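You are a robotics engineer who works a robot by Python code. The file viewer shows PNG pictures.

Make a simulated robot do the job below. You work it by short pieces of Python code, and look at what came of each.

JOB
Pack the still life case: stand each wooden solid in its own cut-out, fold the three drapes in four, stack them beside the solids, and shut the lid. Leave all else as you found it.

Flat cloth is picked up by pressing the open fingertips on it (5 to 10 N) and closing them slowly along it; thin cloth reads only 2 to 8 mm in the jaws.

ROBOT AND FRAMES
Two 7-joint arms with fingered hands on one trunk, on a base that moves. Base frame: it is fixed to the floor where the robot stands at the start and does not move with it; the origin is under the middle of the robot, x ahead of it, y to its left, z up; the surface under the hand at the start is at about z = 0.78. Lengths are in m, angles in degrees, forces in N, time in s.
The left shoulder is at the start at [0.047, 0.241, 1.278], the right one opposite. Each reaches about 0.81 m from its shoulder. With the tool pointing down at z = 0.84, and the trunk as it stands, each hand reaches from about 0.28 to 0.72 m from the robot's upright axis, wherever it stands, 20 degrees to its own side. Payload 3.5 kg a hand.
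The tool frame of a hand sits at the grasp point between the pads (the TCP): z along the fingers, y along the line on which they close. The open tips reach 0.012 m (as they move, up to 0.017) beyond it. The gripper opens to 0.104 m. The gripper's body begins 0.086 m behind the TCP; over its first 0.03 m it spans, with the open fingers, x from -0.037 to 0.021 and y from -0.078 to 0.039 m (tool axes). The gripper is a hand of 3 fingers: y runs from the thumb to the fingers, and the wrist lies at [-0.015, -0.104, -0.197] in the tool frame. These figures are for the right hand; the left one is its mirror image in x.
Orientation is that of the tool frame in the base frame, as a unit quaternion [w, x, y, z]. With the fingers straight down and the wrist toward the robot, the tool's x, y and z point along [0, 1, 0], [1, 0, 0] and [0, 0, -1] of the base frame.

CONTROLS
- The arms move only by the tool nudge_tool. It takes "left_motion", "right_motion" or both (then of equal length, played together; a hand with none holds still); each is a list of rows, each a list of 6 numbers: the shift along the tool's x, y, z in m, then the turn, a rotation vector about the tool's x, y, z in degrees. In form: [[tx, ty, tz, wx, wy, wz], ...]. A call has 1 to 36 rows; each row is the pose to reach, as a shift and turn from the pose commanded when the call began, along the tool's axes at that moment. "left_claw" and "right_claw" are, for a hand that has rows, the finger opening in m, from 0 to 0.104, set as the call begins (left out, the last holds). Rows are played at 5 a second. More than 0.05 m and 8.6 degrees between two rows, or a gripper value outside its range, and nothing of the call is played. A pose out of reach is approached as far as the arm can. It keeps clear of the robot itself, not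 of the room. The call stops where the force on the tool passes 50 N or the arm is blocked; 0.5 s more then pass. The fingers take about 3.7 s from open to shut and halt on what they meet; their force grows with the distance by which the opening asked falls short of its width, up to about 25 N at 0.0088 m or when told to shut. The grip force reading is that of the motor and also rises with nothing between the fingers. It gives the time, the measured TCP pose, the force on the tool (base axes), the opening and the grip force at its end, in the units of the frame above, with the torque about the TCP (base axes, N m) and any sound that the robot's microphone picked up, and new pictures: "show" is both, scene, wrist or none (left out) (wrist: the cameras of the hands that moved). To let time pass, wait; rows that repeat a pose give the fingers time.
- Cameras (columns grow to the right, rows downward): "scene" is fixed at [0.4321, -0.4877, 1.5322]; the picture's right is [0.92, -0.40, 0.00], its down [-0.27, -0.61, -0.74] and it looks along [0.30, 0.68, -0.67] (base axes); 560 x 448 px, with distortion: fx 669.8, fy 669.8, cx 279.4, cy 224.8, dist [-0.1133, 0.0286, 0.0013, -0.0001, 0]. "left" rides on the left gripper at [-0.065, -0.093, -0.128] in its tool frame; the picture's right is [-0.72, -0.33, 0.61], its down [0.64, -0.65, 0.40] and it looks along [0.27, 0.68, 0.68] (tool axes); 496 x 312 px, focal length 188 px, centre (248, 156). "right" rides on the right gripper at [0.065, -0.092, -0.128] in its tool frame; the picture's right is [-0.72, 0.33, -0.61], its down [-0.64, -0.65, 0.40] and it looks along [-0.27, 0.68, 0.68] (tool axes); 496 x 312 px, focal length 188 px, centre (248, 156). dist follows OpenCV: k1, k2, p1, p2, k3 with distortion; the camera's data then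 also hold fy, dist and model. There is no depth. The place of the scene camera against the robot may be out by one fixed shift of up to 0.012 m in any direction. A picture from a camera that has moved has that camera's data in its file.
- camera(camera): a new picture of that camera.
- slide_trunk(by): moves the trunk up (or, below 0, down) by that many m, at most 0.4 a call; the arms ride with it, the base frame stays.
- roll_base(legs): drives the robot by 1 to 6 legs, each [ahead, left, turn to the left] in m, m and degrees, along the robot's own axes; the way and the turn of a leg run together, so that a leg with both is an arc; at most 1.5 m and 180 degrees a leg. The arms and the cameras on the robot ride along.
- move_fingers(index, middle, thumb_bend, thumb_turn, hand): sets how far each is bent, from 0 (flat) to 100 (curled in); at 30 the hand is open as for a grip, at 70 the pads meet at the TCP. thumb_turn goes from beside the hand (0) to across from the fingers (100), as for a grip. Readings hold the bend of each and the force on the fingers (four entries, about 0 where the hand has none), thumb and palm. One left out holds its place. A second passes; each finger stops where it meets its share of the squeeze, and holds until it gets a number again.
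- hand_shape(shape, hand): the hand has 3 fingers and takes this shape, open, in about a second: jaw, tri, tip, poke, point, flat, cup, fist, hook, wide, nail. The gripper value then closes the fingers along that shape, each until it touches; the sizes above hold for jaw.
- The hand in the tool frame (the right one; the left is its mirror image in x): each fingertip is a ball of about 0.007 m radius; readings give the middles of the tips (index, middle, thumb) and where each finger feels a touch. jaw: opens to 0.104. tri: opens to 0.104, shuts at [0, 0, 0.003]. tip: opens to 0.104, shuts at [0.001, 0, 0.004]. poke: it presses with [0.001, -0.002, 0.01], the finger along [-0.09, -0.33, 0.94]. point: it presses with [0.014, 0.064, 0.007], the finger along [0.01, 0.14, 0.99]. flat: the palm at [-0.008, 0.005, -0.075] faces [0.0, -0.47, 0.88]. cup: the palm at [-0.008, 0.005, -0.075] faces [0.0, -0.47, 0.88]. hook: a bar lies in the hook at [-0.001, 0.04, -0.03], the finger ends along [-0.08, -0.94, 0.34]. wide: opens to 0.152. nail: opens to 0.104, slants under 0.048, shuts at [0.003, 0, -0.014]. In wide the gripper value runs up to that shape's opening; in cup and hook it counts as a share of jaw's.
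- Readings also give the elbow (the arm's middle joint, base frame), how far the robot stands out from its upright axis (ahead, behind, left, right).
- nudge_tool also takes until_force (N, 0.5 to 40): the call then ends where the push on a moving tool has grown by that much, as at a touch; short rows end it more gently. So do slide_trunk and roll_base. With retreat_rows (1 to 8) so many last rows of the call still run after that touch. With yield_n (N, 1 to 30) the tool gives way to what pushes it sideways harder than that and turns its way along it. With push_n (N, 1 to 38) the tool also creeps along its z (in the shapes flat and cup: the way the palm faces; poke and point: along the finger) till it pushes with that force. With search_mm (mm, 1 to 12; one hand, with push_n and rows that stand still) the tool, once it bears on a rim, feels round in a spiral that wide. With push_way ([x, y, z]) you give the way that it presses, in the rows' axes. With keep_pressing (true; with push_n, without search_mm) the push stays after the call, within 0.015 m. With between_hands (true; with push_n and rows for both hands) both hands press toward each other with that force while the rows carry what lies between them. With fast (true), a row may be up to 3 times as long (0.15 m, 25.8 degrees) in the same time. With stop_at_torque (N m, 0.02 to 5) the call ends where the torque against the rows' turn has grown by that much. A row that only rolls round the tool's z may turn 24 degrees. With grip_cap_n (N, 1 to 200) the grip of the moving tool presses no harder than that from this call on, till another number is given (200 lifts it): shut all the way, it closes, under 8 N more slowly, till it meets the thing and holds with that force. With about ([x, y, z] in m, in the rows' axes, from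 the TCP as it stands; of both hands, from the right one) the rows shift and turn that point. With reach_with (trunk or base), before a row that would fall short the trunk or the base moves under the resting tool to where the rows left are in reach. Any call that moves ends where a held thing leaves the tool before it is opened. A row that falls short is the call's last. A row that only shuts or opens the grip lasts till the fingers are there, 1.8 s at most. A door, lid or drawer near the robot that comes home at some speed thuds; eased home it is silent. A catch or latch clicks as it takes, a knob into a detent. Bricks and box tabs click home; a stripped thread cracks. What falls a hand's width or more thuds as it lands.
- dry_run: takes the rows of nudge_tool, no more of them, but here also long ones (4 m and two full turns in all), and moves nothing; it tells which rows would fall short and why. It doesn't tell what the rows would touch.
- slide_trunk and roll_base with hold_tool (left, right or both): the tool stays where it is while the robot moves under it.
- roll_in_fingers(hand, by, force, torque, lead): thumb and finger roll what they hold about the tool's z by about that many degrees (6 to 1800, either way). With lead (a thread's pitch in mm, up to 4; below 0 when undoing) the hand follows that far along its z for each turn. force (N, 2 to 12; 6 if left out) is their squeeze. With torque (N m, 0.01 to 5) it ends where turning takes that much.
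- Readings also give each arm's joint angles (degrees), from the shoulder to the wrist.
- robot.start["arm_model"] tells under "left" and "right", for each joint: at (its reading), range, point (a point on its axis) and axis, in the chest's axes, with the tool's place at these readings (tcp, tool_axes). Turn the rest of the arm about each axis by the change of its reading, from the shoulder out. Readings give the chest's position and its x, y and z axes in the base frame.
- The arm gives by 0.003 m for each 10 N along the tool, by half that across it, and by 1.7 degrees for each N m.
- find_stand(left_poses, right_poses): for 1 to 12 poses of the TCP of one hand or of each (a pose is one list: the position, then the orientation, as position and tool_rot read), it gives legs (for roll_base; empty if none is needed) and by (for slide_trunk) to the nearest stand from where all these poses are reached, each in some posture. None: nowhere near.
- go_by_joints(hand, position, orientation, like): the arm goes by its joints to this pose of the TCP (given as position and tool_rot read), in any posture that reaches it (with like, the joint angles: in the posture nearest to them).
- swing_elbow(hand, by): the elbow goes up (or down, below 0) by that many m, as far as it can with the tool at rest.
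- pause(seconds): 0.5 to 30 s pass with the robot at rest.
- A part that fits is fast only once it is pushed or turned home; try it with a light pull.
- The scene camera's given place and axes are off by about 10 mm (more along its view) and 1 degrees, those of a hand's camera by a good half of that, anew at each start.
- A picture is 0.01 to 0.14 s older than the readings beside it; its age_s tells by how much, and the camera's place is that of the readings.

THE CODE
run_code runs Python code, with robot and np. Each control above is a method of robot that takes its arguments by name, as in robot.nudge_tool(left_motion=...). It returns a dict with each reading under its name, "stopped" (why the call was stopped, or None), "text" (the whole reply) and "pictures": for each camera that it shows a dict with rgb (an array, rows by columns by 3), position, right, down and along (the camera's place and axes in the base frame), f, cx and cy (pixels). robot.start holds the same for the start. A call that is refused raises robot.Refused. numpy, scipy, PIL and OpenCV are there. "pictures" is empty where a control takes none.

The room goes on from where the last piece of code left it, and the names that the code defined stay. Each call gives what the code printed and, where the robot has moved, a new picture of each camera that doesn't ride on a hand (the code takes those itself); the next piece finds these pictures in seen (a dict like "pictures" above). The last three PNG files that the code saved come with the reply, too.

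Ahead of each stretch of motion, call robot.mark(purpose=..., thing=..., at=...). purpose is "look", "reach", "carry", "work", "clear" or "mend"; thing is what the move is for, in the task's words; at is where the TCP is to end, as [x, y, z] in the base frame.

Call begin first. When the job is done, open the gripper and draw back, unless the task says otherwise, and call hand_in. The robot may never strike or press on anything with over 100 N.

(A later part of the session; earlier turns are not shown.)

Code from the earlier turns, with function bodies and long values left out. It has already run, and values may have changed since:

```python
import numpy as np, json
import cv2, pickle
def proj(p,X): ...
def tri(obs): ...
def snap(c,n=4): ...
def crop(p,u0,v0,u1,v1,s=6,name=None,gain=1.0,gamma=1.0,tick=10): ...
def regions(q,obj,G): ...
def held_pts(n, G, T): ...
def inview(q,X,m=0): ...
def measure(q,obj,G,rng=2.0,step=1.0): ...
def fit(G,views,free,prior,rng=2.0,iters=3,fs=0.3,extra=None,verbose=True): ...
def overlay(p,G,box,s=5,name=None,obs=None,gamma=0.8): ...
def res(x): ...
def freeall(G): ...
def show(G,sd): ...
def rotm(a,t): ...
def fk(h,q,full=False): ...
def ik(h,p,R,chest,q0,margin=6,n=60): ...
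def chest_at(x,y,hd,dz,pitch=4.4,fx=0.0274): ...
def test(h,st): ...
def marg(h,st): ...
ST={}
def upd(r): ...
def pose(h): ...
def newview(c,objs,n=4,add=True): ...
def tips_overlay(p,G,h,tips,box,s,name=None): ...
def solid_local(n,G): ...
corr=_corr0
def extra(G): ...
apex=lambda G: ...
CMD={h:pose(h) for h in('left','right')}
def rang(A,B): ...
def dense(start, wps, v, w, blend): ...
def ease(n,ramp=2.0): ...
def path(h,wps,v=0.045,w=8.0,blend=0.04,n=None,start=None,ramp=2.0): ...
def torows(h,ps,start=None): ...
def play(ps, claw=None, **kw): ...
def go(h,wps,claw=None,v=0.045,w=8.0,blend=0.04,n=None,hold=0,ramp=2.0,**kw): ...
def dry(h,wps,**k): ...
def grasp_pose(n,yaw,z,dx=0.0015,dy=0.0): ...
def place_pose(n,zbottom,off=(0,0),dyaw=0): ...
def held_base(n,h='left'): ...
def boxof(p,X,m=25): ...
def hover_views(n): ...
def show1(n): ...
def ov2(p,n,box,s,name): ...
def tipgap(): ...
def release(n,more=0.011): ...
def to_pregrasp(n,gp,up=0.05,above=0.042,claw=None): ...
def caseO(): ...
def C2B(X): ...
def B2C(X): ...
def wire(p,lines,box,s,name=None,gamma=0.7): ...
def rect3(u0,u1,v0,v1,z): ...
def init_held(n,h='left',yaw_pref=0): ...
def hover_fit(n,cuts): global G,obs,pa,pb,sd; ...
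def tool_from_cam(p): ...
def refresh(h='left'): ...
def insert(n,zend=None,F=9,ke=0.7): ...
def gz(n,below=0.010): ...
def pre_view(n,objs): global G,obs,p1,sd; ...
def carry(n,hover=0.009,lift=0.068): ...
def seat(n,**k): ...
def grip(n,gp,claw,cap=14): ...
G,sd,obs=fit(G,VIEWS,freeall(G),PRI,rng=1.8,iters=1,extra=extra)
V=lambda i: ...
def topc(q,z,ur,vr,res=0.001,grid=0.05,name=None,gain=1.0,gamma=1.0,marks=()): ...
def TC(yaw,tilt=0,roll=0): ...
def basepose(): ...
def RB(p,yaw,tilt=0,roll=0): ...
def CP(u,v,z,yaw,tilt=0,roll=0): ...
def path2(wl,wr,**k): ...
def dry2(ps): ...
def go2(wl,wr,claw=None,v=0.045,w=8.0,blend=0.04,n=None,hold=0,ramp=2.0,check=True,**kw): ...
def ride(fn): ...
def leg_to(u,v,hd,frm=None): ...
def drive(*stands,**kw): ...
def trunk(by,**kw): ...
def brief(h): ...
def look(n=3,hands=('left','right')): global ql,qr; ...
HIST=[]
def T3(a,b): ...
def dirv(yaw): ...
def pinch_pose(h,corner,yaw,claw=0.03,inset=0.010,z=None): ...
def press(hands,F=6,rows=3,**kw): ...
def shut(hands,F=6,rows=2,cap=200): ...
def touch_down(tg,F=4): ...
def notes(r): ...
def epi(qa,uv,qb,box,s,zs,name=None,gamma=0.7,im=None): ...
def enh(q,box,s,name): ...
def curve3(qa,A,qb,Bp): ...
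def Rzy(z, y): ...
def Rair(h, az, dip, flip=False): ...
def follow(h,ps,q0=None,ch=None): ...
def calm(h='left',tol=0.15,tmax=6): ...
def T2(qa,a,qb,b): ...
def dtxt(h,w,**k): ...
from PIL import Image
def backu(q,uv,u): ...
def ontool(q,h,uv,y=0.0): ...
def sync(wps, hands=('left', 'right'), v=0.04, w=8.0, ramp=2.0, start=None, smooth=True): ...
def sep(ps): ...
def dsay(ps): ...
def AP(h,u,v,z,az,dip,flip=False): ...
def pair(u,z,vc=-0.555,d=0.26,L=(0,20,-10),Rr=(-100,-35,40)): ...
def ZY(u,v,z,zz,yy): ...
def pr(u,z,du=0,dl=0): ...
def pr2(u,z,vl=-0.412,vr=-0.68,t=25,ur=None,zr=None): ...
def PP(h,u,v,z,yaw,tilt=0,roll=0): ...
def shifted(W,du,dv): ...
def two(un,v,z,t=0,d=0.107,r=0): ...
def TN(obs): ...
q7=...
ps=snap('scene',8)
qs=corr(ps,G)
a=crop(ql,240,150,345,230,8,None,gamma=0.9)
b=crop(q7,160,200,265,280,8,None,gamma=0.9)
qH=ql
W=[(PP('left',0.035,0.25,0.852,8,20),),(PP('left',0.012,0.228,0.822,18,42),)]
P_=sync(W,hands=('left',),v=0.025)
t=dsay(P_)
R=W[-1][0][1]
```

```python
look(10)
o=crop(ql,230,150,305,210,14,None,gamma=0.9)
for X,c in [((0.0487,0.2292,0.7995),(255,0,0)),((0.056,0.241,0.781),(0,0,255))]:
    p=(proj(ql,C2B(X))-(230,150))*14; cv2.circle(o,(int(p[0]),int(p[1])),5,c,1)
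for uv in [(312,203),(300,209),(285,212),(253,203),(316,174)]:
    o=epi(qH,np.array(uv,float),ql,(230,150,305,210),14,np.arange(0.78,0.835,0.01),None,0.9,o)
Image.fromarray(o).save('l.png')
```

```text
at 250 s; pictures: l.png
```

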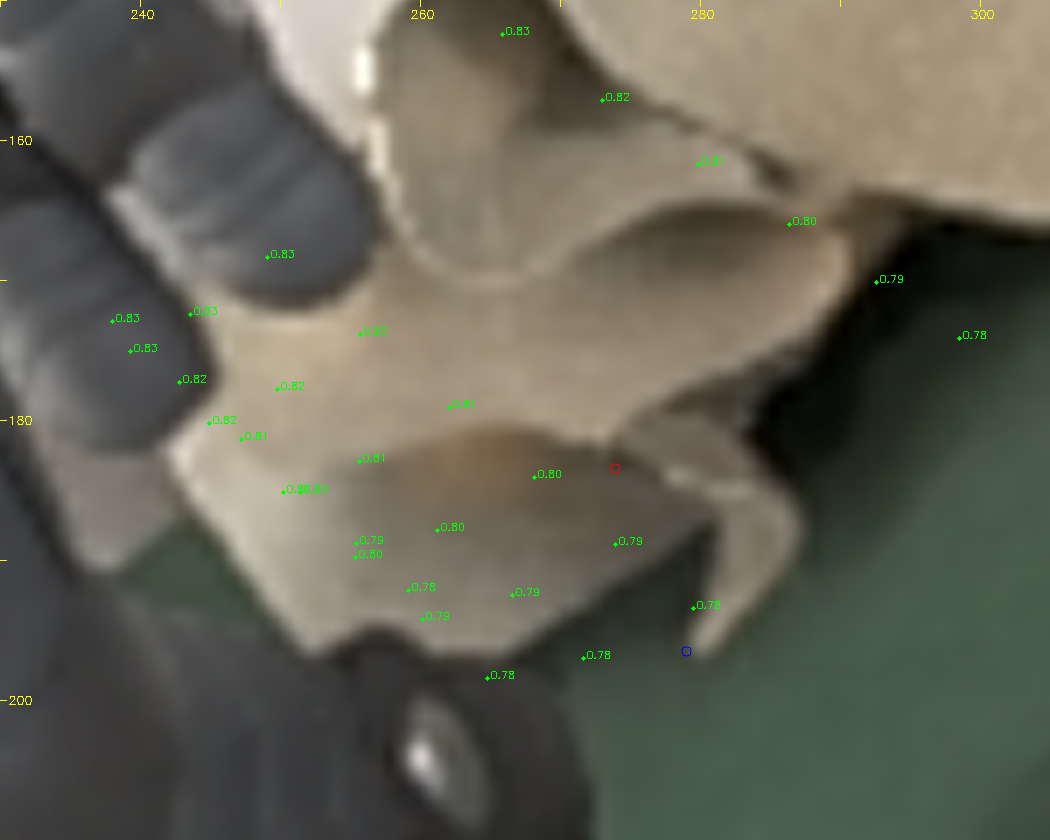

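```python
W=[(PP('left',0.05,0.255,0.842,6,20),),(PP('left',0.078,0.266,0.832,0,8),),(PP('left',0.08,0.266,0.798,0,6),)]
P_=sync(W,hands=('left',),v=0.02); t=dsay(P_); print(t,len(P_['left']))
if t=='OK':
    robot.mark(purpose='reach',thing='beige drape',at=W[-1][0][0].tolist())
    play(P_,{'left':0.056})
    robot.mark(purpose='work',thing='beige drape',at=W[-1][0][0].tolist())
    press(['left'],F=5,rows=3)
    shut(['left'],F=4,rows=2,cap=10)
    look(3); crop(ql,170,100,370,290,5,'l.png',gamma=0.9); print(ST['left_fingertips'])
```

```text
OK 9
left t=252.2 uvz=[0.0804 0.264  0.7975] yaw=-0.0 err=[ 0.4 -0.  -0.5]/0.1 F=[1.0, 1.0, 0.7] w=0.0549 g=0.0 ff=[0.0, 0.0, 0.0, 0.0, 0.0, 0.0] stop=
left t=253.2 uvz=[0.0808 0.264  0.7958] yaw=0.0 err=[0. 0. 0.]/0.0 F=[0.6, 0.1, 5.5] w=0.0552 g=0.0 ff=[0.0, 0.1, 0.0, 0.0, 4.4, 0.0] stop=
  ! left_touch [None, None, [-0.0046, -0.0403, 0.0126]]
left t=256.1 uvz=[0.0812 0.2645 0.7952] yaw=0.0 err=[0. 0. 0.]/0.0 F=[1.0, 1.0, 4.2] w=0.0000 g=10.2 ff=[0.1, 0.1, 0.0, 0.0, 0.1, 0.1] stop=
[[-0.0061, 0.0078, 0.0044], [0.0109, 0.0037, 0.0055], [0.0005, -0.0086, 0.0045]]
at 256 s; pictures: scene, l.png
```

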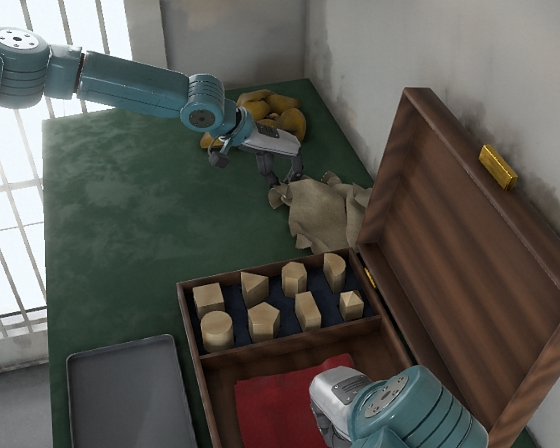

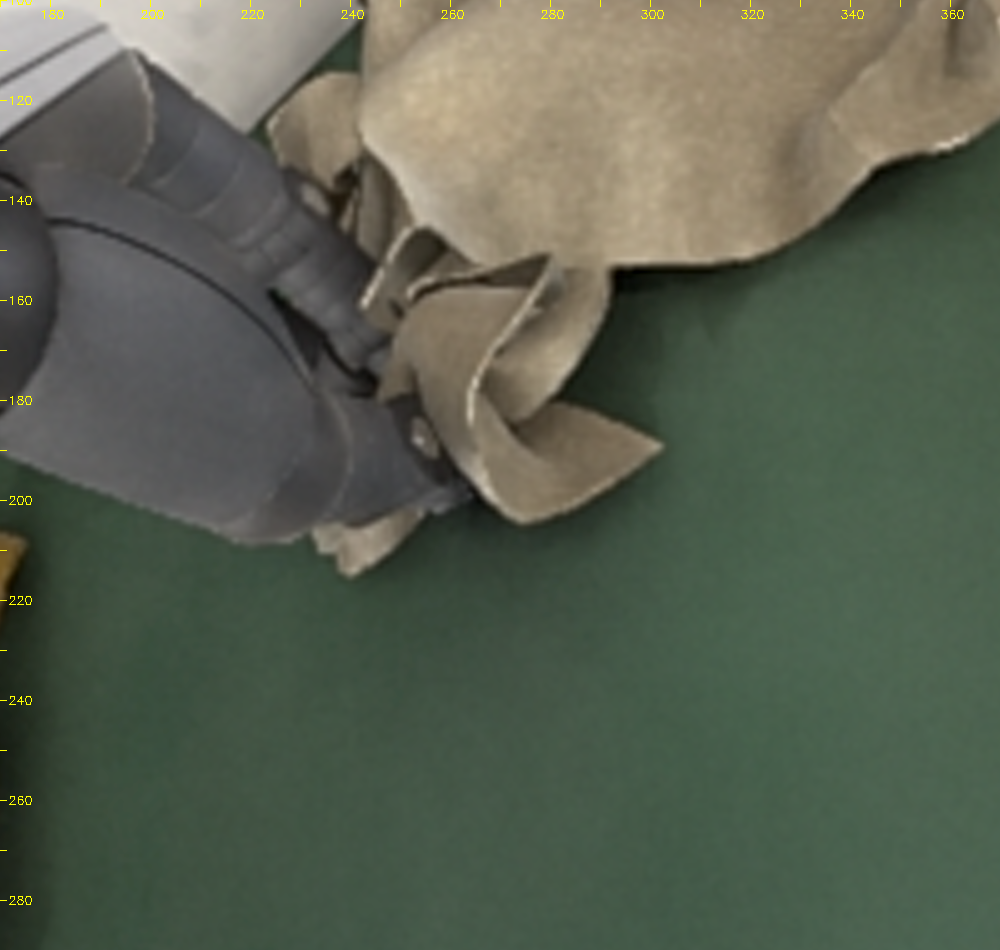

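```python
W=[(CP(0.075,0.266,0.88,0,8),),(CP(0.02,0.24,1.06,-5,22),),(CP(-0.09,0.12,1.22,-20,40),)]
P_=sync(W,hands=('left',),v=0.035); t=dsay(P_); print(t,len(P_['left']),follow('left',P_['left']))
if t=='OK':
    robot.mark(purpose='carry',thing='beige drape',at=W[-1][0][0].tolist())
    play(P_)
    calm('left'); look(4); ps=snap('scene',4); qs=corr(ps,G)
    crop(ql,0,0,496,312,2.4,'l.png',tick=50,gamma=0.9)
    crop(qr,0,0,496,312,2.4,'r.png',tick=50,gamma=0.8)
    crop(qs,60,0,340,300,3.2,'s.png',gamma=0.75,tick=20)
```

```text
OK 17 (array([104.,  88., -60., 130.,  76., -47.,  35.]), 0)
left t=260.1 uvz=[-0.0896  0.1201  1.2191] yaw=-19.9 err=[ 0.4  0.1 -0.9]/0.2 F=[1.4, 1.0, -0.1] w=0.0000 g=10.2 ff=[0.1, 0.0, 0.1, 0.1, 0.0, 0.1] stop=
at 264 s; pictures: scene, l.png, r.png, s.png
```

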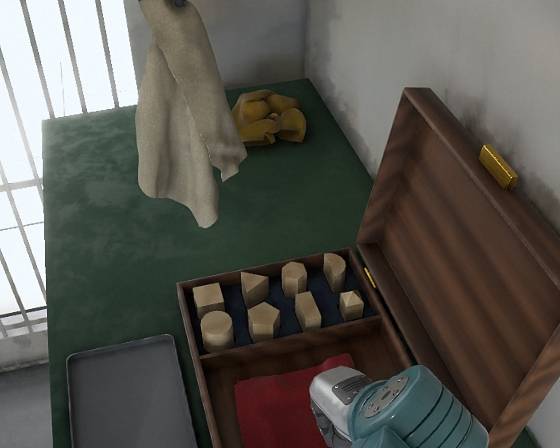

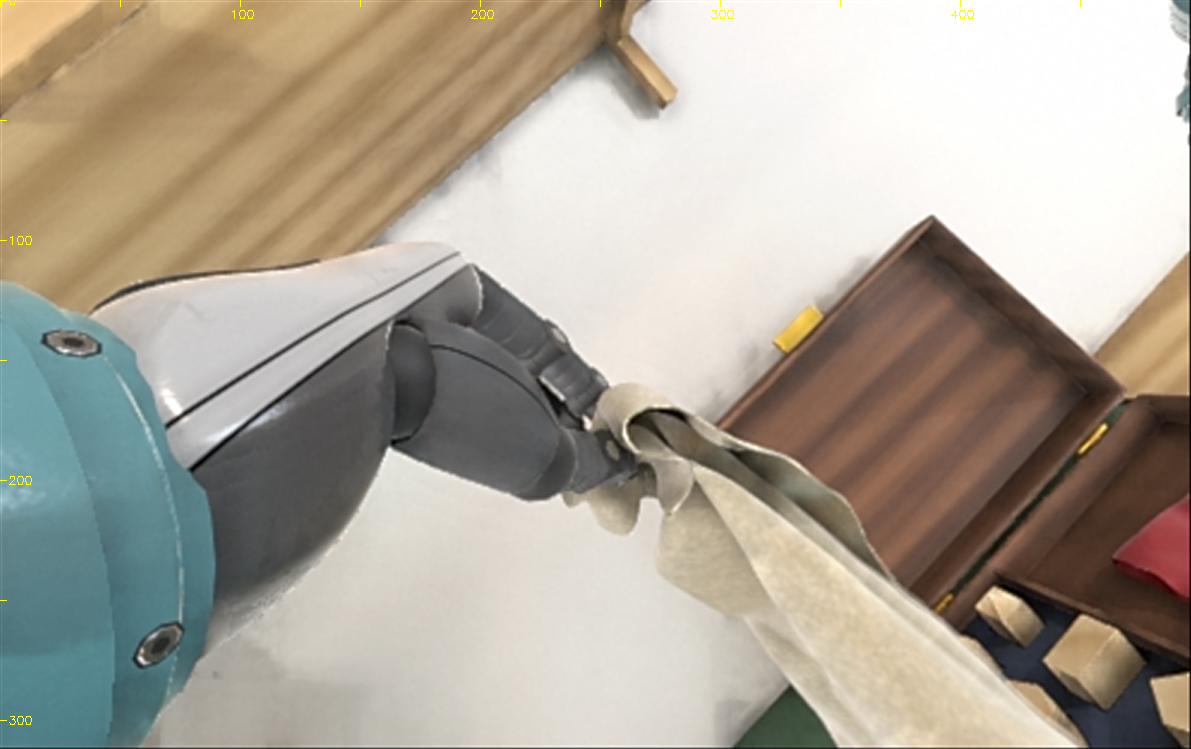

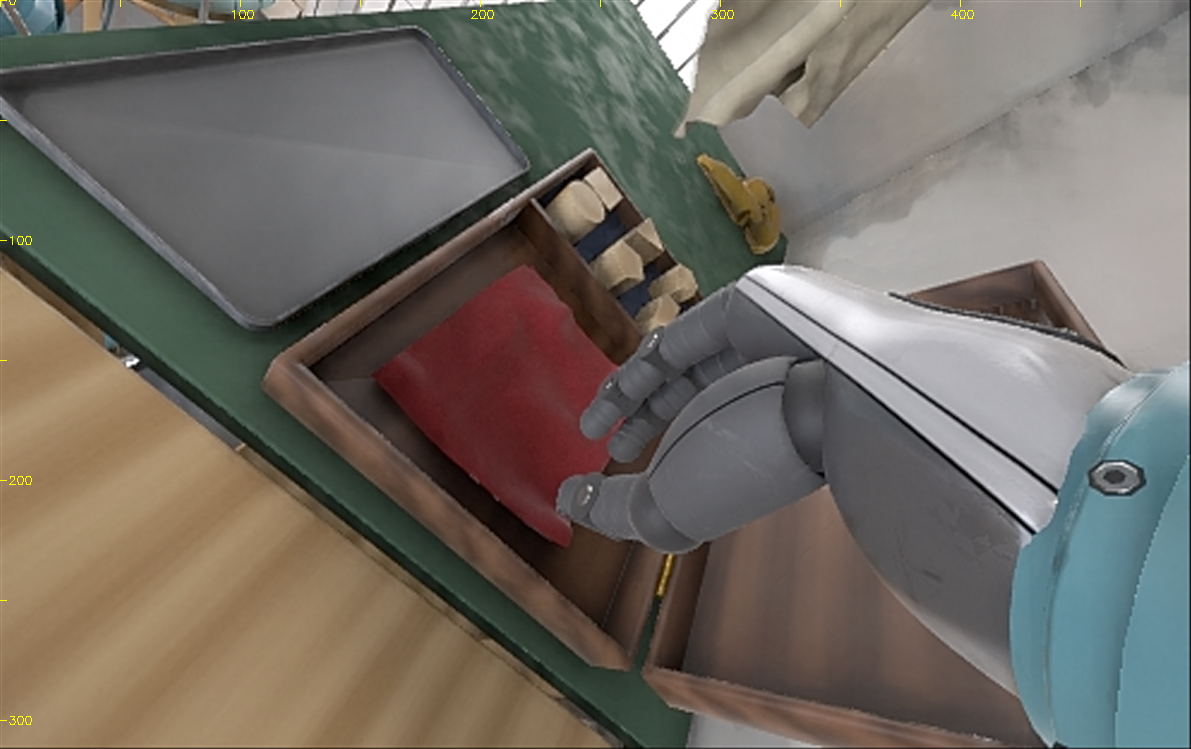

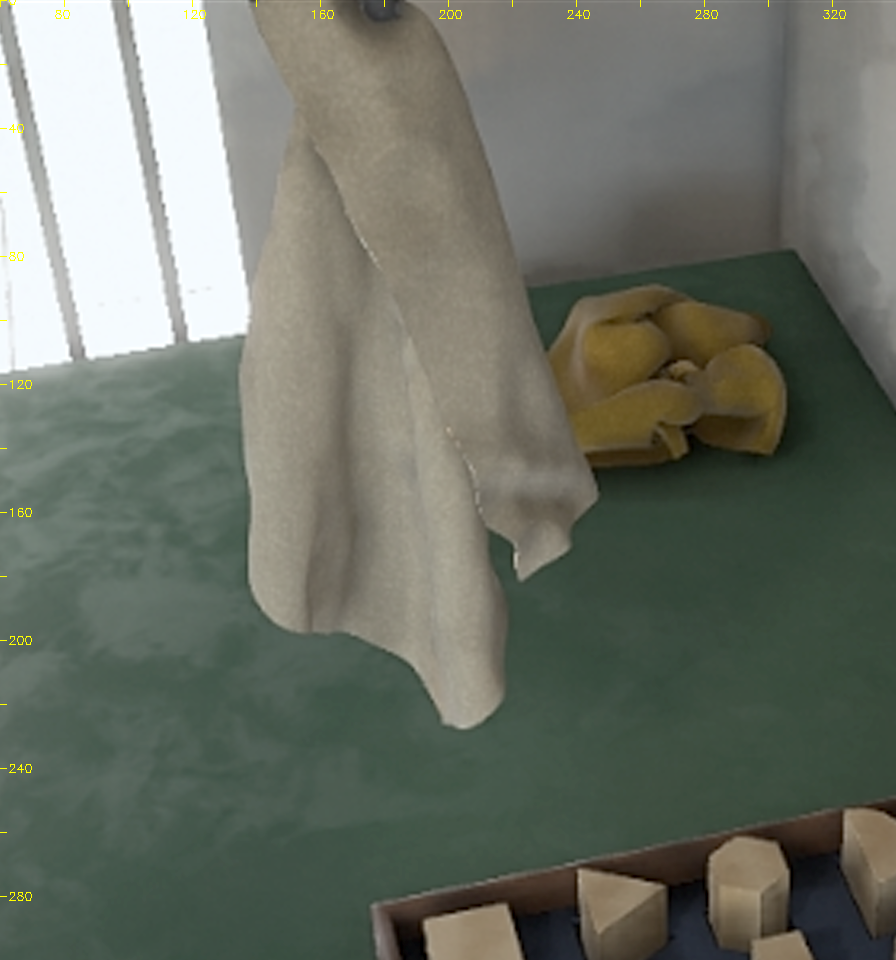

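```python
look(8); ps=snap('scene',8); qs=corr(ps,G)
crop(qr,270,0,390,70,9,'r.png',gamma=0.8)
crop(qs,180,110,260,235,8,'s.png',gamma=0.75)
print('corner',T2(qs,(222.5,181),qr,(337,53)))
print('lowest',T2(qs,(205,228),qr,(282,57)))
```

```text
corner ([-0.0396, 0.0608, 0.9928], [13.9, -1.4, -4.6, -7.8])
lowest ([-0.0843, 0.0947, 0.8883], [-1.4, 0.5, 0.6, 0.6])
at 264 s; pictures: r.png, s.png
```

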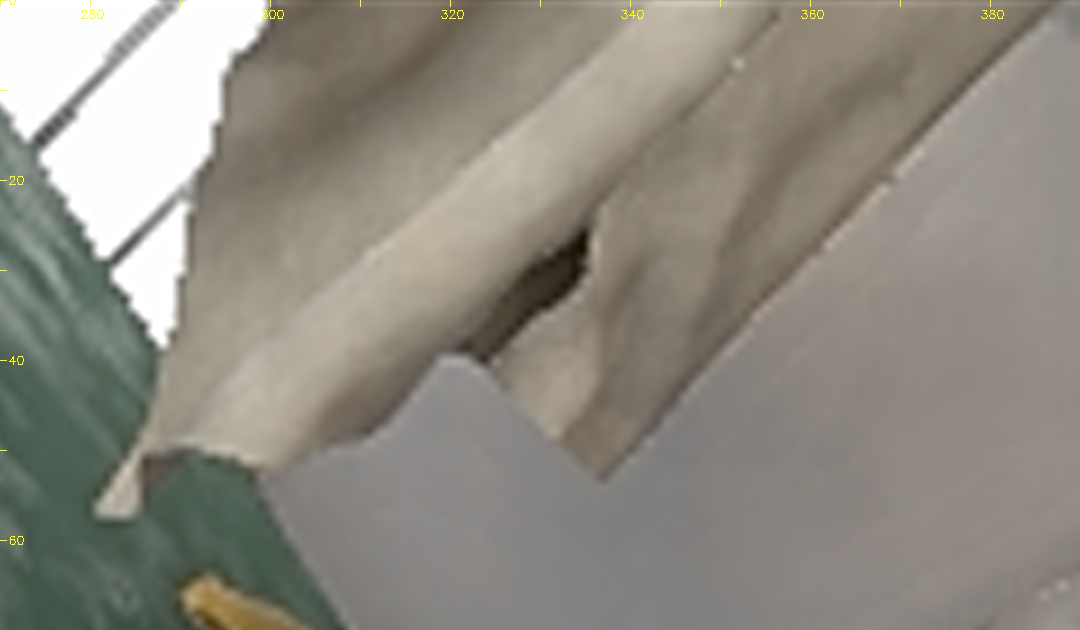

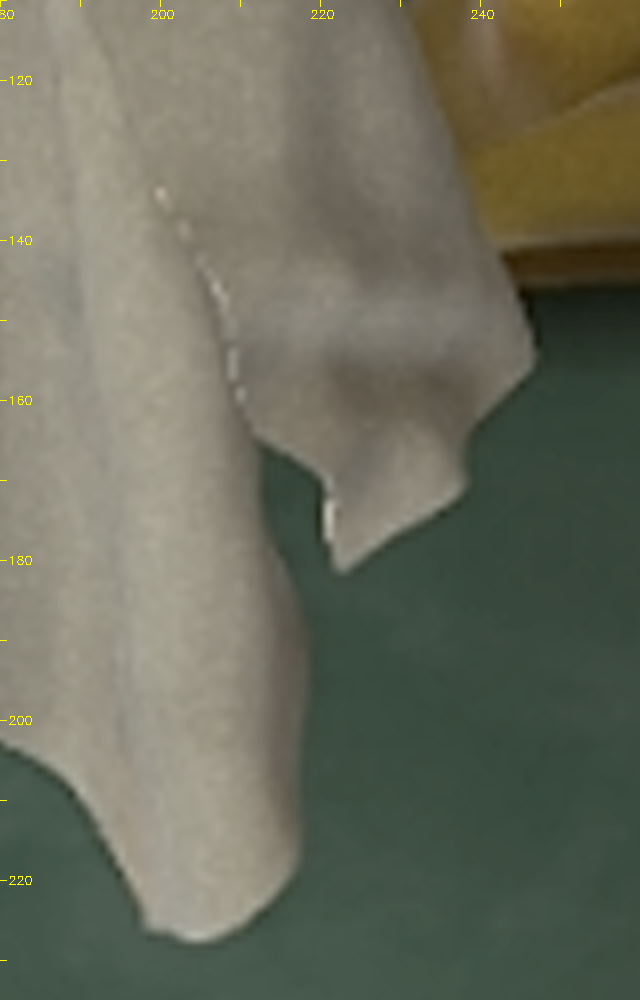

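```python
for nm,a,b in [('corner',(222.5,181.5),(324.5,40.5)),('far end',(246.5,155),(337,53.5)),('low kink',(238,171),(332.5,48.5)),('edge kink',(221,171),(334.5,32)),('edge kink2',(211,164),(336,24)),('edge',(205,143),(352,7))]:
    print(nm,T2(qs,a,qr,b))
print(curve3(qs,[(217,210),(218,190),(212,165)],qr,[(300,52),(311,48),(318,40),(335,25),(352,7)]))
print(curve3(qs,[(205,215),(198,180),(192,150)],qr,[(291,49),(305,35),(325,18),(343,0)]))
print(ST['right_joint angles'])
```

```text
corner ([-0.0557, 0.0736, 0.9834], [0.1, -0.0, -0.0, -0.0])
far end ([-0.0119, 0.1196, 0.9847], [0.2, -0.0, -0.1, -0.1])
low kink ([-0.0316, 0.0856, 0.9867], [0.3, -0.1, -0.1, -0.2])
edge kink ([-0.0573, 0.0676, 1.0057], [0.3, -0.1, -0.1, -0.2])
edge kink2 ([-0.0674, 0.076, 1.0132], [0.8, -0.2, -0.3, -0.4])
edge ([-0.0725, 0.0775, 1.0459], [0.7, -0.2, -0.3, -0.4])
[[-0.0669  0.0684  0.9411  0.    ]
 [-0.0667  0.0477  0.9921  0.    ]
 [-0.0645  0.0947  0.9969  0.    ]]
[[-0.0896  0.0227  0.9766  0.    ]
 [-0.0887  0.063   1.0014  0.    ]
 [-0.0911  0.0761  1.0395  0.7   ]]
[103.0, 36.0, -101.1, 78.7, -55.0, 57.9, 114.6]
at 264 s; pictures: none, as the robot has not moved
```

```python
Rg=Rair('right',55,20,True)
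W=[(AP('right',-0.075,-0.12,0.99,50,45,True),),((C2B([-0.078,0.028,1.018]),Rg),)]
print(dsay(sync(W+[((C2B([-0.042,0.08,1.002]),Rg),)],hands=('right',))))
P_=sync(W,hands=('right',),v=0.04); t=dsay(P_); print(t,len(P_['right']),follow('right',P_['right']))
if t=='OK':
    robot.mark(purpose='reach',thing='beige drape',at=C2B([-0.042,0.08,1.002]).tolist())
    qR0=qr; qs0=qs
    play(P_,{'right':0.032})
    calm('right'); look(6); ps=snap('scene',4); qs=corr(ps,G)
    crop(qr,120,60,340,260,5,'r.png',gamma=0.8)
    crop(qs,120,60,340,300,4,'s.png',gamma=0.75,tick=20)
```

```text
OK
OK 14 (array([ 82.,   9., -77.,  84., -66.,  33.,  58.]), 0)
right t=267.5 uvz=[-0.0762  0.0284  1.0131] yaw=144.7 err=[ 1.9  0.1 -4.9]/0.5 F=[-2.8, 3.1, 4.1] w=0.0318 g=0.0 ff=[0.0, 0.0, 0.0, 0.0, 0.1, 0.0] stop=
at 267 s; pictures: scene, r.png, s.png
```

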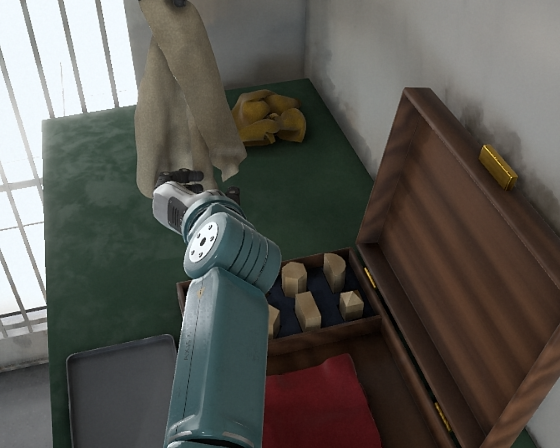

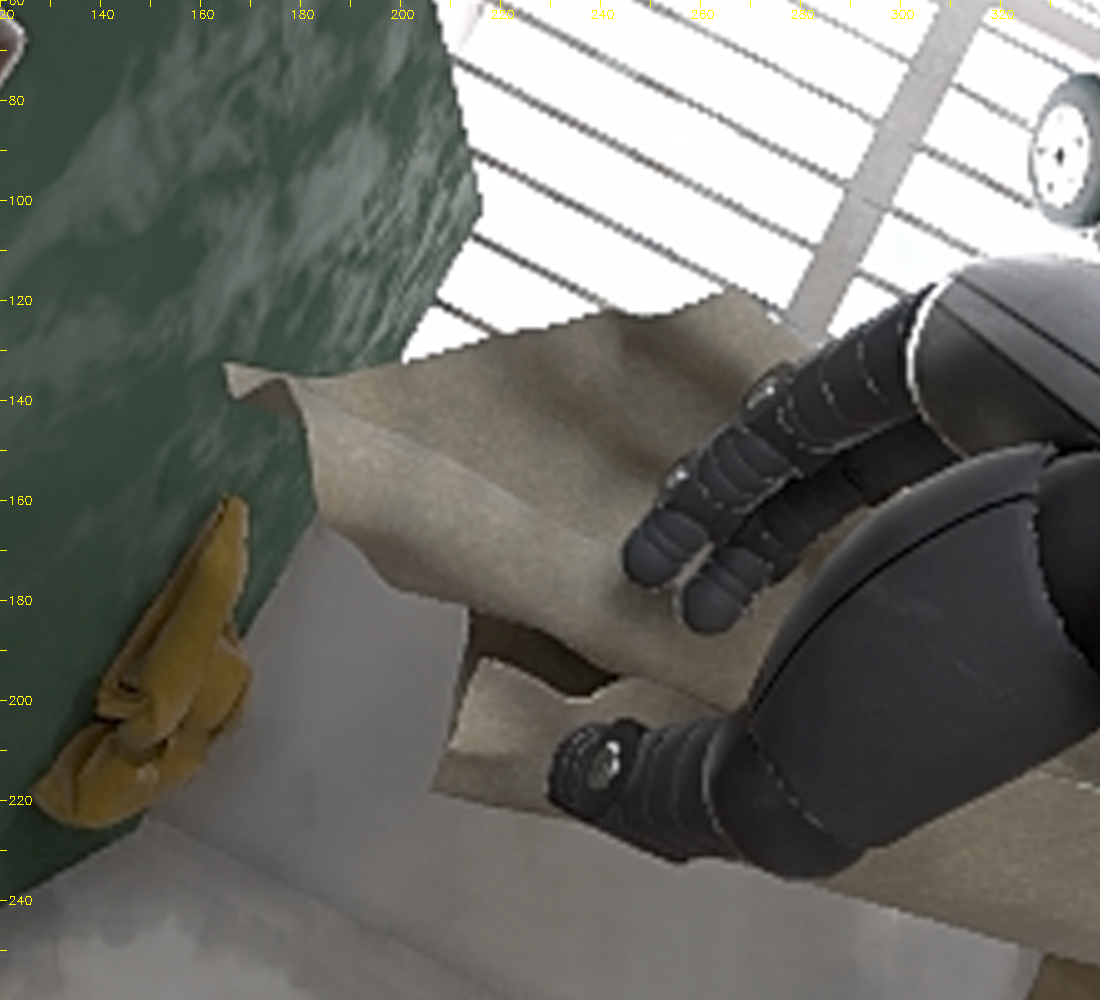

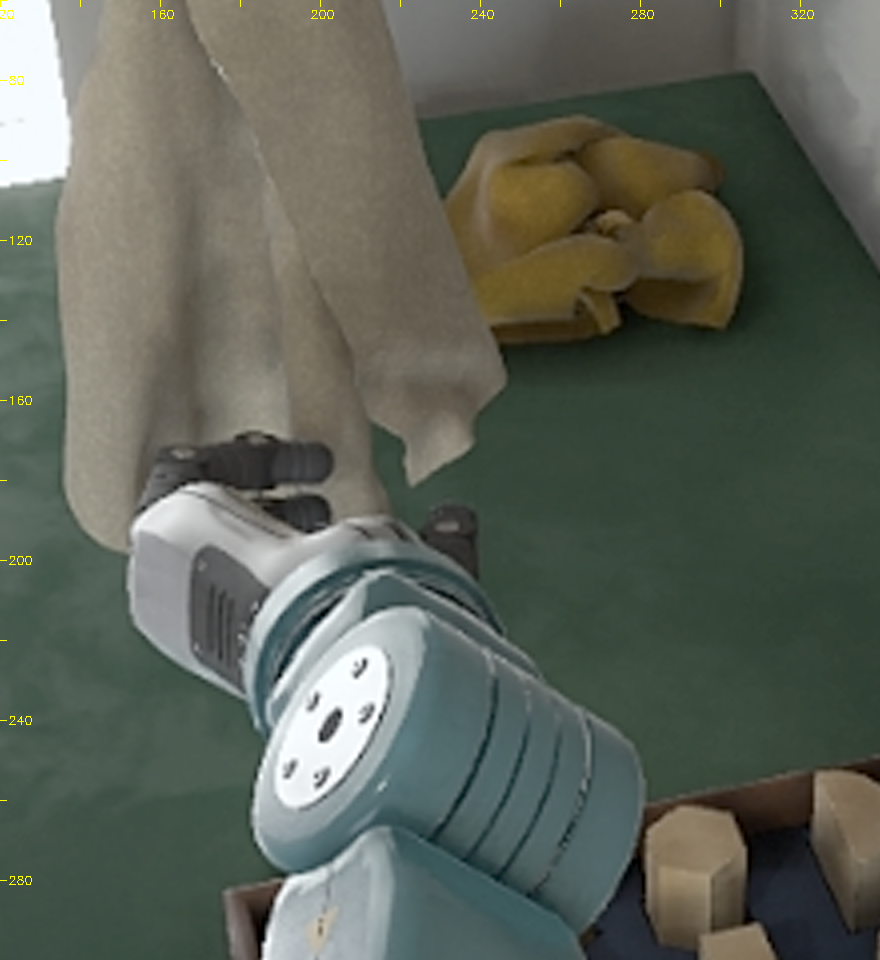

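```python
for nm,a,b in [('corner',(222.5,181.5),(216.5,191.5)),('far end',(246.5,155),(206,218)),('low kink',(238,171),(210,209)),('edge kink',(221,171),(236,200)),('edge kink2',(211,164),(245,195))]:
    print(nm,T2(qs,a,qr,b))
print('fold far side',curve3(qs,[(214,175),(212,165)],qr,[(198,178),(214,182),(228,186),(243,196)]),curve3(qR0,[(330,27),(322,35)],qr,[(198,178),(214,182),(228,186),(243,196)]))
print('crest',curve3(qs,[(192,160),(190,140)],qr,[(200,145),(225,160),(245,172),(290,190)]))
p,R=pose('right'); print([B2C(p+R@np.array(t)).round(3).tolist() for t in ST['right_fingertips']])
```

```text
corner ([-0.0562, 0.0724, 0.9844], [-0.2, 0.0, -0.1, 0.2])
far end ([-0.0132, 0.1177, 0.9863], [-0.4, -0.0, -0.2, 0.4])
low kink ([-0.0326, 0.0859, 0.9866], [-0.5, 0.0, -0.3, 0.5])
edge kink ([-0.0585, 0.0643, 1.0083], [-0.2, 0.0, -0.1, 0.3])
edge kink2 ([-0.0683, 0.0729, 1.0154], [0.5, -0.1, 0.2, -0.5])
fold far side [[-0.0605  0.1105  0.9674  0.    ]
 [-0.0575  0.1408  0.9617  0.    ]] [[-0.0627  0.1809  0.9912  2.    ]
 [-0.0689  0.0421  0.9891  0.    ]]
crest [[-0.0938  0.0608  1.0357  0.    ]
 [-0.0945  0.069   1.0596  4.    ]]
[[-0.094, 0.044, 1.006], [-0.09, 0.048, 1.021], [-0.054, 0.017, 1.012]]
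at 267 s; pictures: none, as the robot has not moved
```

```python
W=[((C2B([-0.064,0.052,0.999]),Rg),),((C2B([-0.044,0.079,1.003]),Rg),)]
P_=sync(W,hands=('right',),v=0.014); t=dsay(P_); print(t,len(P_['right']))
play(P_)
calm('right'); look(6); ps=snap('scene',4); qs=corr(ps,G)
crop(qr,180,120,320,250,7,'r.png',gamma=0.8)
crop(qs,160,100,280,220,7,'s.png',gamma=0.75,tick=20)
```

```text
OK 7
right t=269.4 uvz=[-0.0421  0.0787  0.9981] yaw=144.7 err=[ 1.8 -0.5 -4.9]/0.7 F=[-2.7, 3.6, 4.5] w=0.0318 g=0.1 ff=[0.0, 0.0, 0.1, 0.1, 0.0, 0.1] stop=
at 270 s; pictures: scene, r.png, s.png
```

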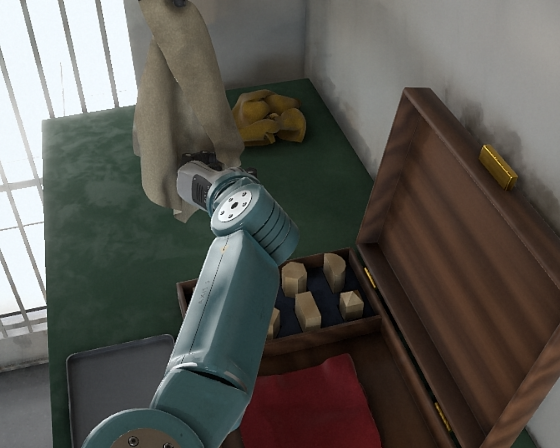

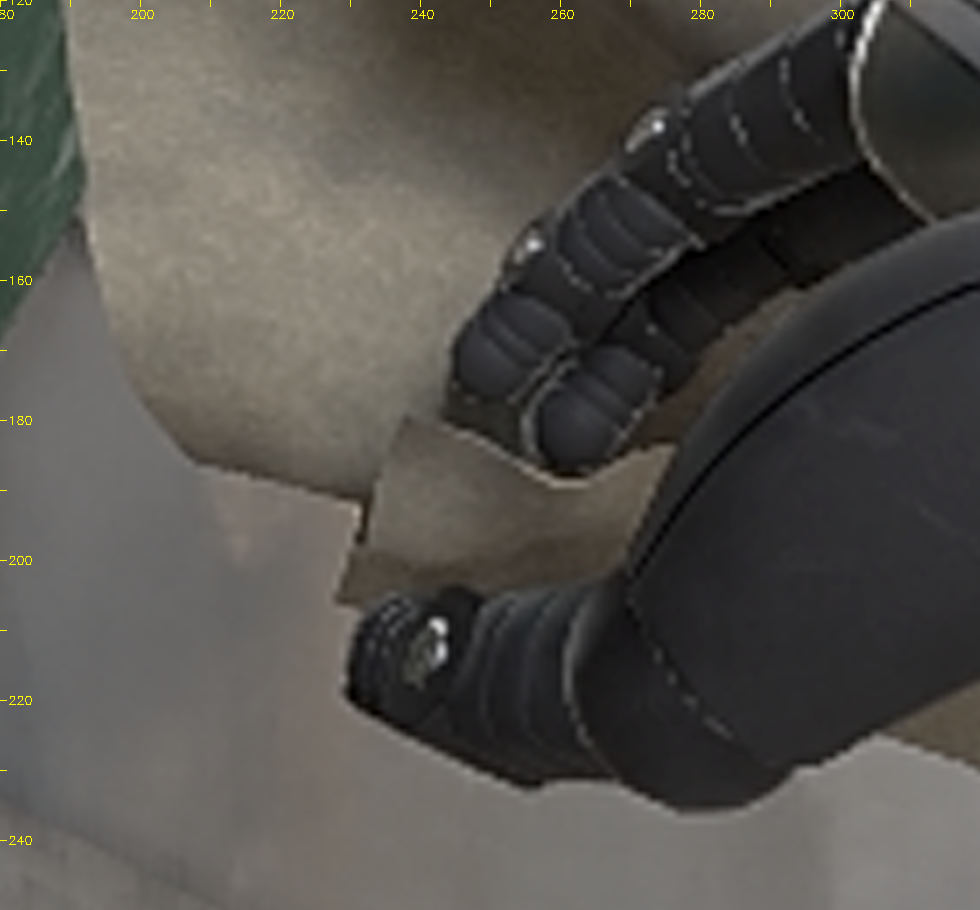

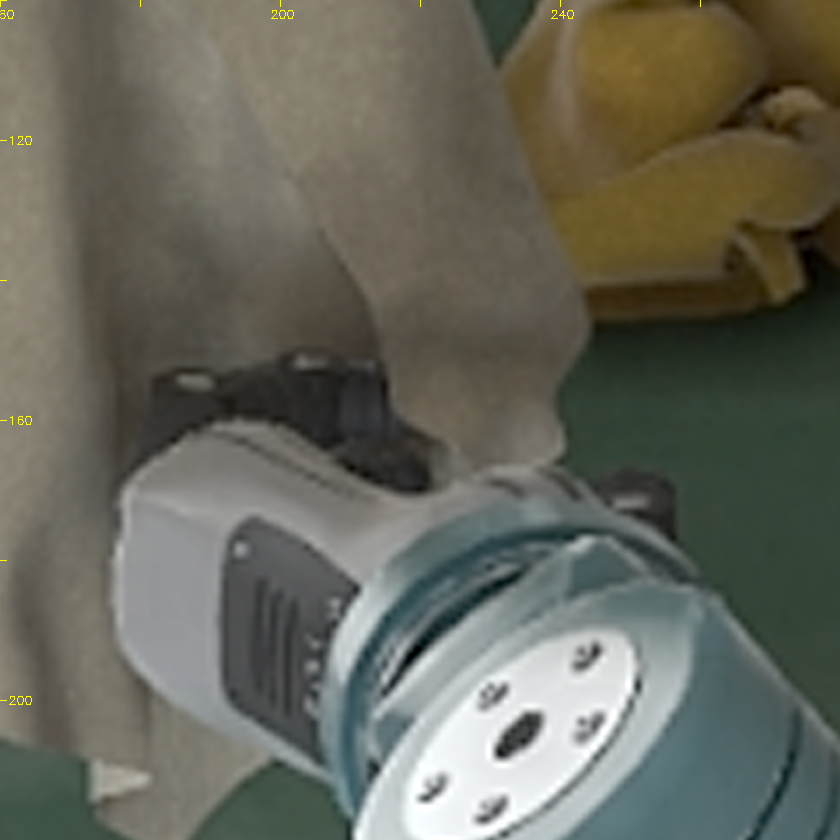

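```python
p,R=pose('right')
for nm,a,b in [('far end',(244.5,147),(228,206)),('low kink',(241,165),(232,197.5)),('edge kink',(224,166),(260,189)),('edge kink2',(215.5,157),(274,183.5))]:
    X,e=tri([(qs,a),(qr,b)]); print(nm,B2C(X).round(3),(R.T@(X-p)).round(4),np.abs(np.array(e)).max().round(1))
print([ontool(qr,'right',(238,179.5),y).round(3).tolist() for y in(0,0.005,0.01)])
```

```text
far end [-0.012  0.133  0.989] [-0.013   0.0066  0.0606] 0.2
low kink [-0.026  0.096  0.987] [ 0.0018 -0.0028  0.0257] 0.8
edge kink [-0.05   0.077  1.006] [-0.0053  0.0051 -0.0079] 2.3
edge kink2 [-0.059  0.084  1.017] [-0.0158  0.0173 -0.0116] 1.2
[[0.016, 0.0, -0.001], [0.013, 0.005, 0.005], [0.01, 0.01, 0.012]]
at 270 s; pictures: none, as the robot has not moved
```

```python
p,R=CMD['right']; W=[((p+R@np.array([-0.009,0.002,0.014]),R),)]
play(sync(W,hands=('right',),v=0.012))
calm('right'); look(4)
a=crop(qr,190,130,310,240,6,None,gamma=0.8)
robot.mark(purpose='work',thing='beige drape',at=CMD['right'][0].tolist())
play({'right':[CMD['right']]},{'right':0.0},grip_cap_n=8)
calm('right'); look(4); ps=snap('scene',4); qs=corr(ps,G)
Image.fromarray(np.hstack([a,crop(qr,190,130,310,240,6,None,gamma=0.8)])).save('r.png')
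crop(qs,120,60,300,240,5,'s.png',gamma=0.75,tick=20); print(ST['right_fingertips'])
```

```text
right t=271.4 uvz=[-0.0346  0.093   1.0016] yaw=144.7 err=[ 1.7 -0.7 -5.1]/0.7 F=[-3.0, 3.3, 4.4] w=0.0318 g=0.0 ff=[0.1, 0.1, 0.0, 0.0, 0.1, 0.0] stop=
right t=273.9 uvz=[-0.0346  0.0929  1.0018] yaw=144.7 err=[ 1.7 -0.8 -4.9]/0.7 F=[-2.8, 3.2, 4.2] w=0.0000 g=7.6 ff=[0.1, 0.0, 0.1, 0.0, 0.1, 0.1] stop=
[[0.0079, 0.0058, 0.0046], [-0.011, 0.0006, 0.0048], [-0.0005, -0.0054, 0.0053]]
at 279 s; pictures: scene, r.png, s.png
```

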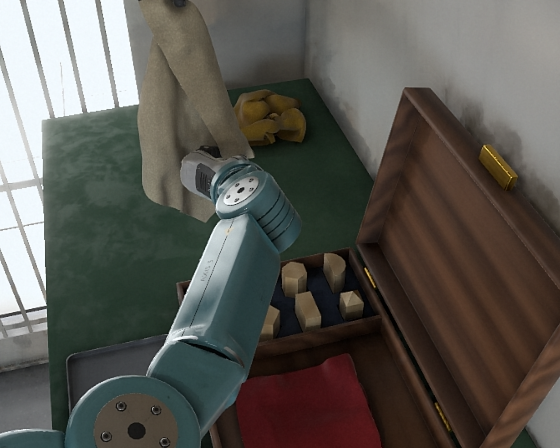

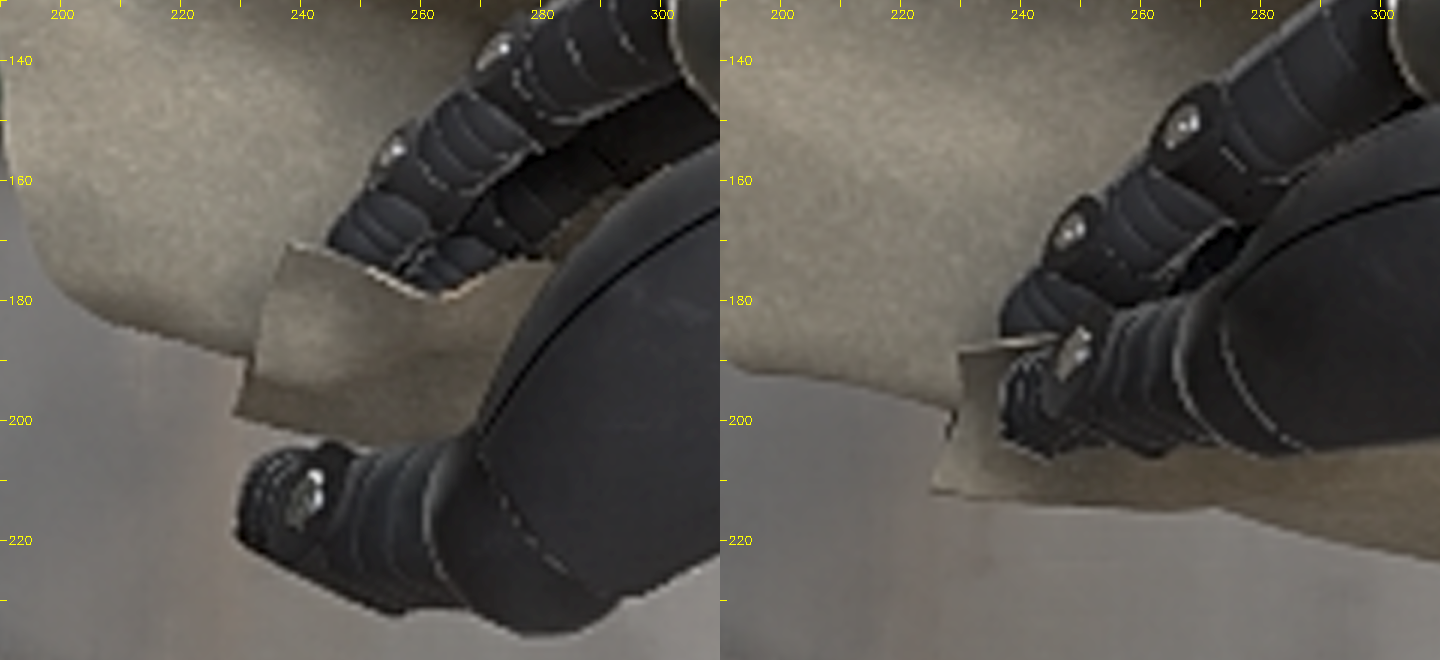

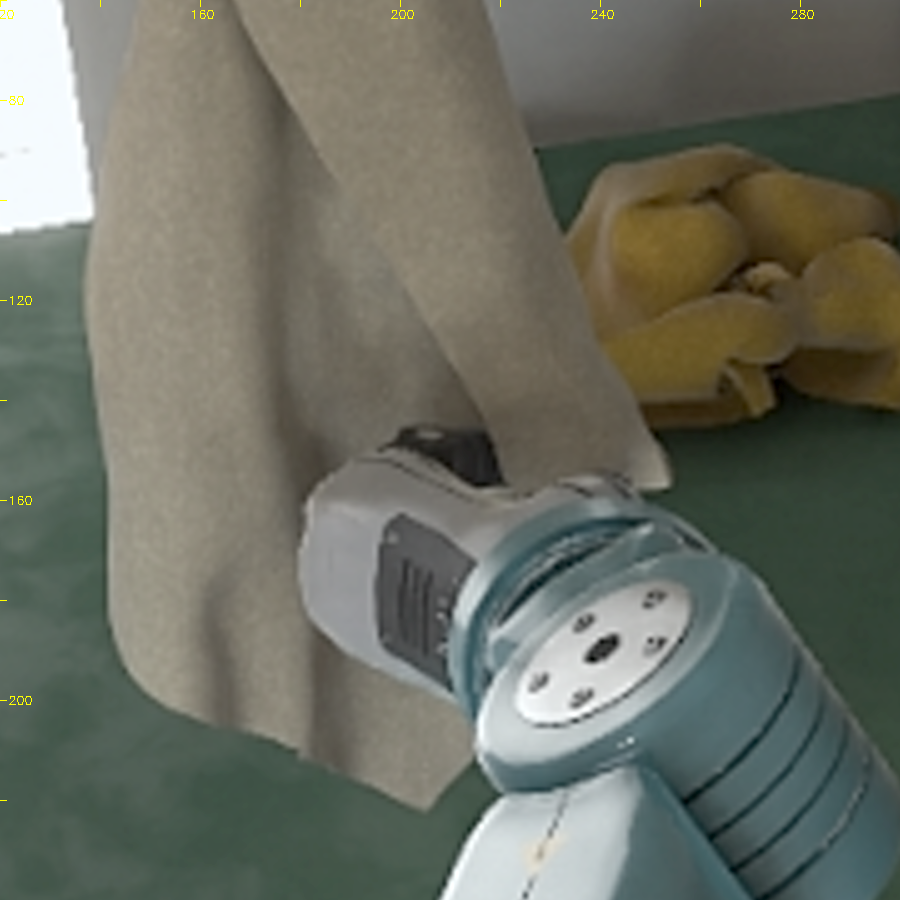

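```python
print(B2C(np.array(qs['position'])).round(3))
Xc=np.array(qs['position'])
for i,x in enumerate(HIST):
    for h,q in x.items():
        d=Xc-np.array(q['position']); 
        if d@np.array(q['along'])>0.05:
            uv=proj(q,Xc)
            if 0<uv[0]<496 and 0<uv[1]<312: print('cam seen',i,h,uv.round())
def diag(R,sx=-1): return B2C(C2B([0,0,0])+(sx*R[:,0]+R[:,2])/2**.5).round(2)
for Rr in((-135,-25,45),(-145,-35,40),(-150,-40,30)):
    W=[(CP(-0.095,0.09,1.215,-20,40),AP('right',-0.04,-0.02,1.05,50,35,True)),
       (CP(-0.11,0.01,1.21,-20,40),CP(-0.05,-0.165,1.16,-185,-45,0)),
       (CP(-0.13,-0.11,1.19,-20,40),CP(-0.05,-0.29,1.225,*Rr))]
    P_=sync(W,v=0.035); print(Rr,diag(W[-1][1][1]),len(P_['left']),sep(P_).max(),dsay(P_),follow('right',P_['right']))
```

```text
[-0.169 -0.604  1.531]
(-135, -25, 45) [ 0.3   0.3  -0.91] 20 0.219 left hand would fall short: row 16, 17, 18, 19 (row 16: joint 4 at its end (1 is at the shoulder); short by 0.011 m and 0.0 degree (array([ 150.,   -1., -119.,   71.,  -65.,  112.,   30.]), 0)
(-145, -35, 40) [ 0.42  0.4  -0.82] 19 0.22 left hand would fall short: row 16, 17, 18 (row 16: joint 4 at its end (1 is at the shoulder); short by 0.019 m and 0.0 degrees; t (array([ 147.,    3., -113.,   71.,  -66.,  111.,   42.]), 0)
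(-150, -40, 30) [ 0.41  0.53 -0.74] 19 0.22 left hand would fall short: row 16, 17, 18 (row 16: joint 4 at its end (1 is at the shoulder); short by 0.02 m and 0.0 degrees; th (array([ 145.,    9., -106.,   74.,  -66.,  109.,   45.]), 0)
at 283 s; pictures: scene
```

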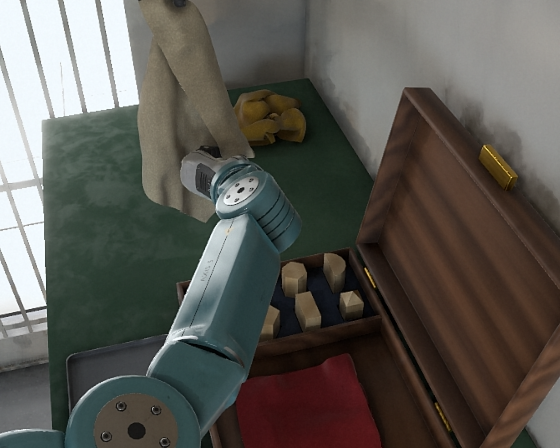

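```python
W=[(CP(-0.09,0.09,1.215,-20,38,-3),AP('right',-0.04,-0.02,1.05,50,35,True)),
   (CP(-0.09,0.015,1.21,-22,36,-10),CP(-0.05,-0.165,1.16,-185,-45,0)),
   (CP(-0.09,-0.095,1.19,-25,35,-18),CP(-0.05,-0.295,1.225,-135,-25,45))]
P_=sync(W,v=0.033); t=dsay(P_); print(len(P_['left']),sep(P_).max(),t)
if t=='OK':
    robot.mark(purpose='carry',thing='beige drape',at=C2B([-0.12,-0.69,1.225]).tolist())
    r=play(P_)
    look(3); ps=snap('scene',2)
    crop(ql,0,0,496,312,2.4,'l.png',tick=50,gamma=0.9)
    crop(qr,0,0,496,312,2.4,'r.png',tick=50,gamma=0.8)
```

```text
21 0.22 OK
left t=291.5 uvz=[-0.0901 -0.0951  1.1891] yaw=-24.8 err=[-0.1 -0.  -0.9]/0.2 F=[0.5, 0.7, -0.6] w=0.0000 g=9.8 ff=[0.0, 0.0, 0.0, 0.0, 0.1, 0.0] stop=
right t=291.5 uvz=[-0.0512 -0.2935  1.2235] yaw=-135.1 err=[-1.   1.6 -1.5]/0.3 F=[-1.4, -0.5, 3.1] w=0.0000 g=8.2 ff=[0.0, 0.1, 0.0, 0.0, 0.0, 0.0] stop=
at 294 s; pictures: scene, l.png, r.png
```

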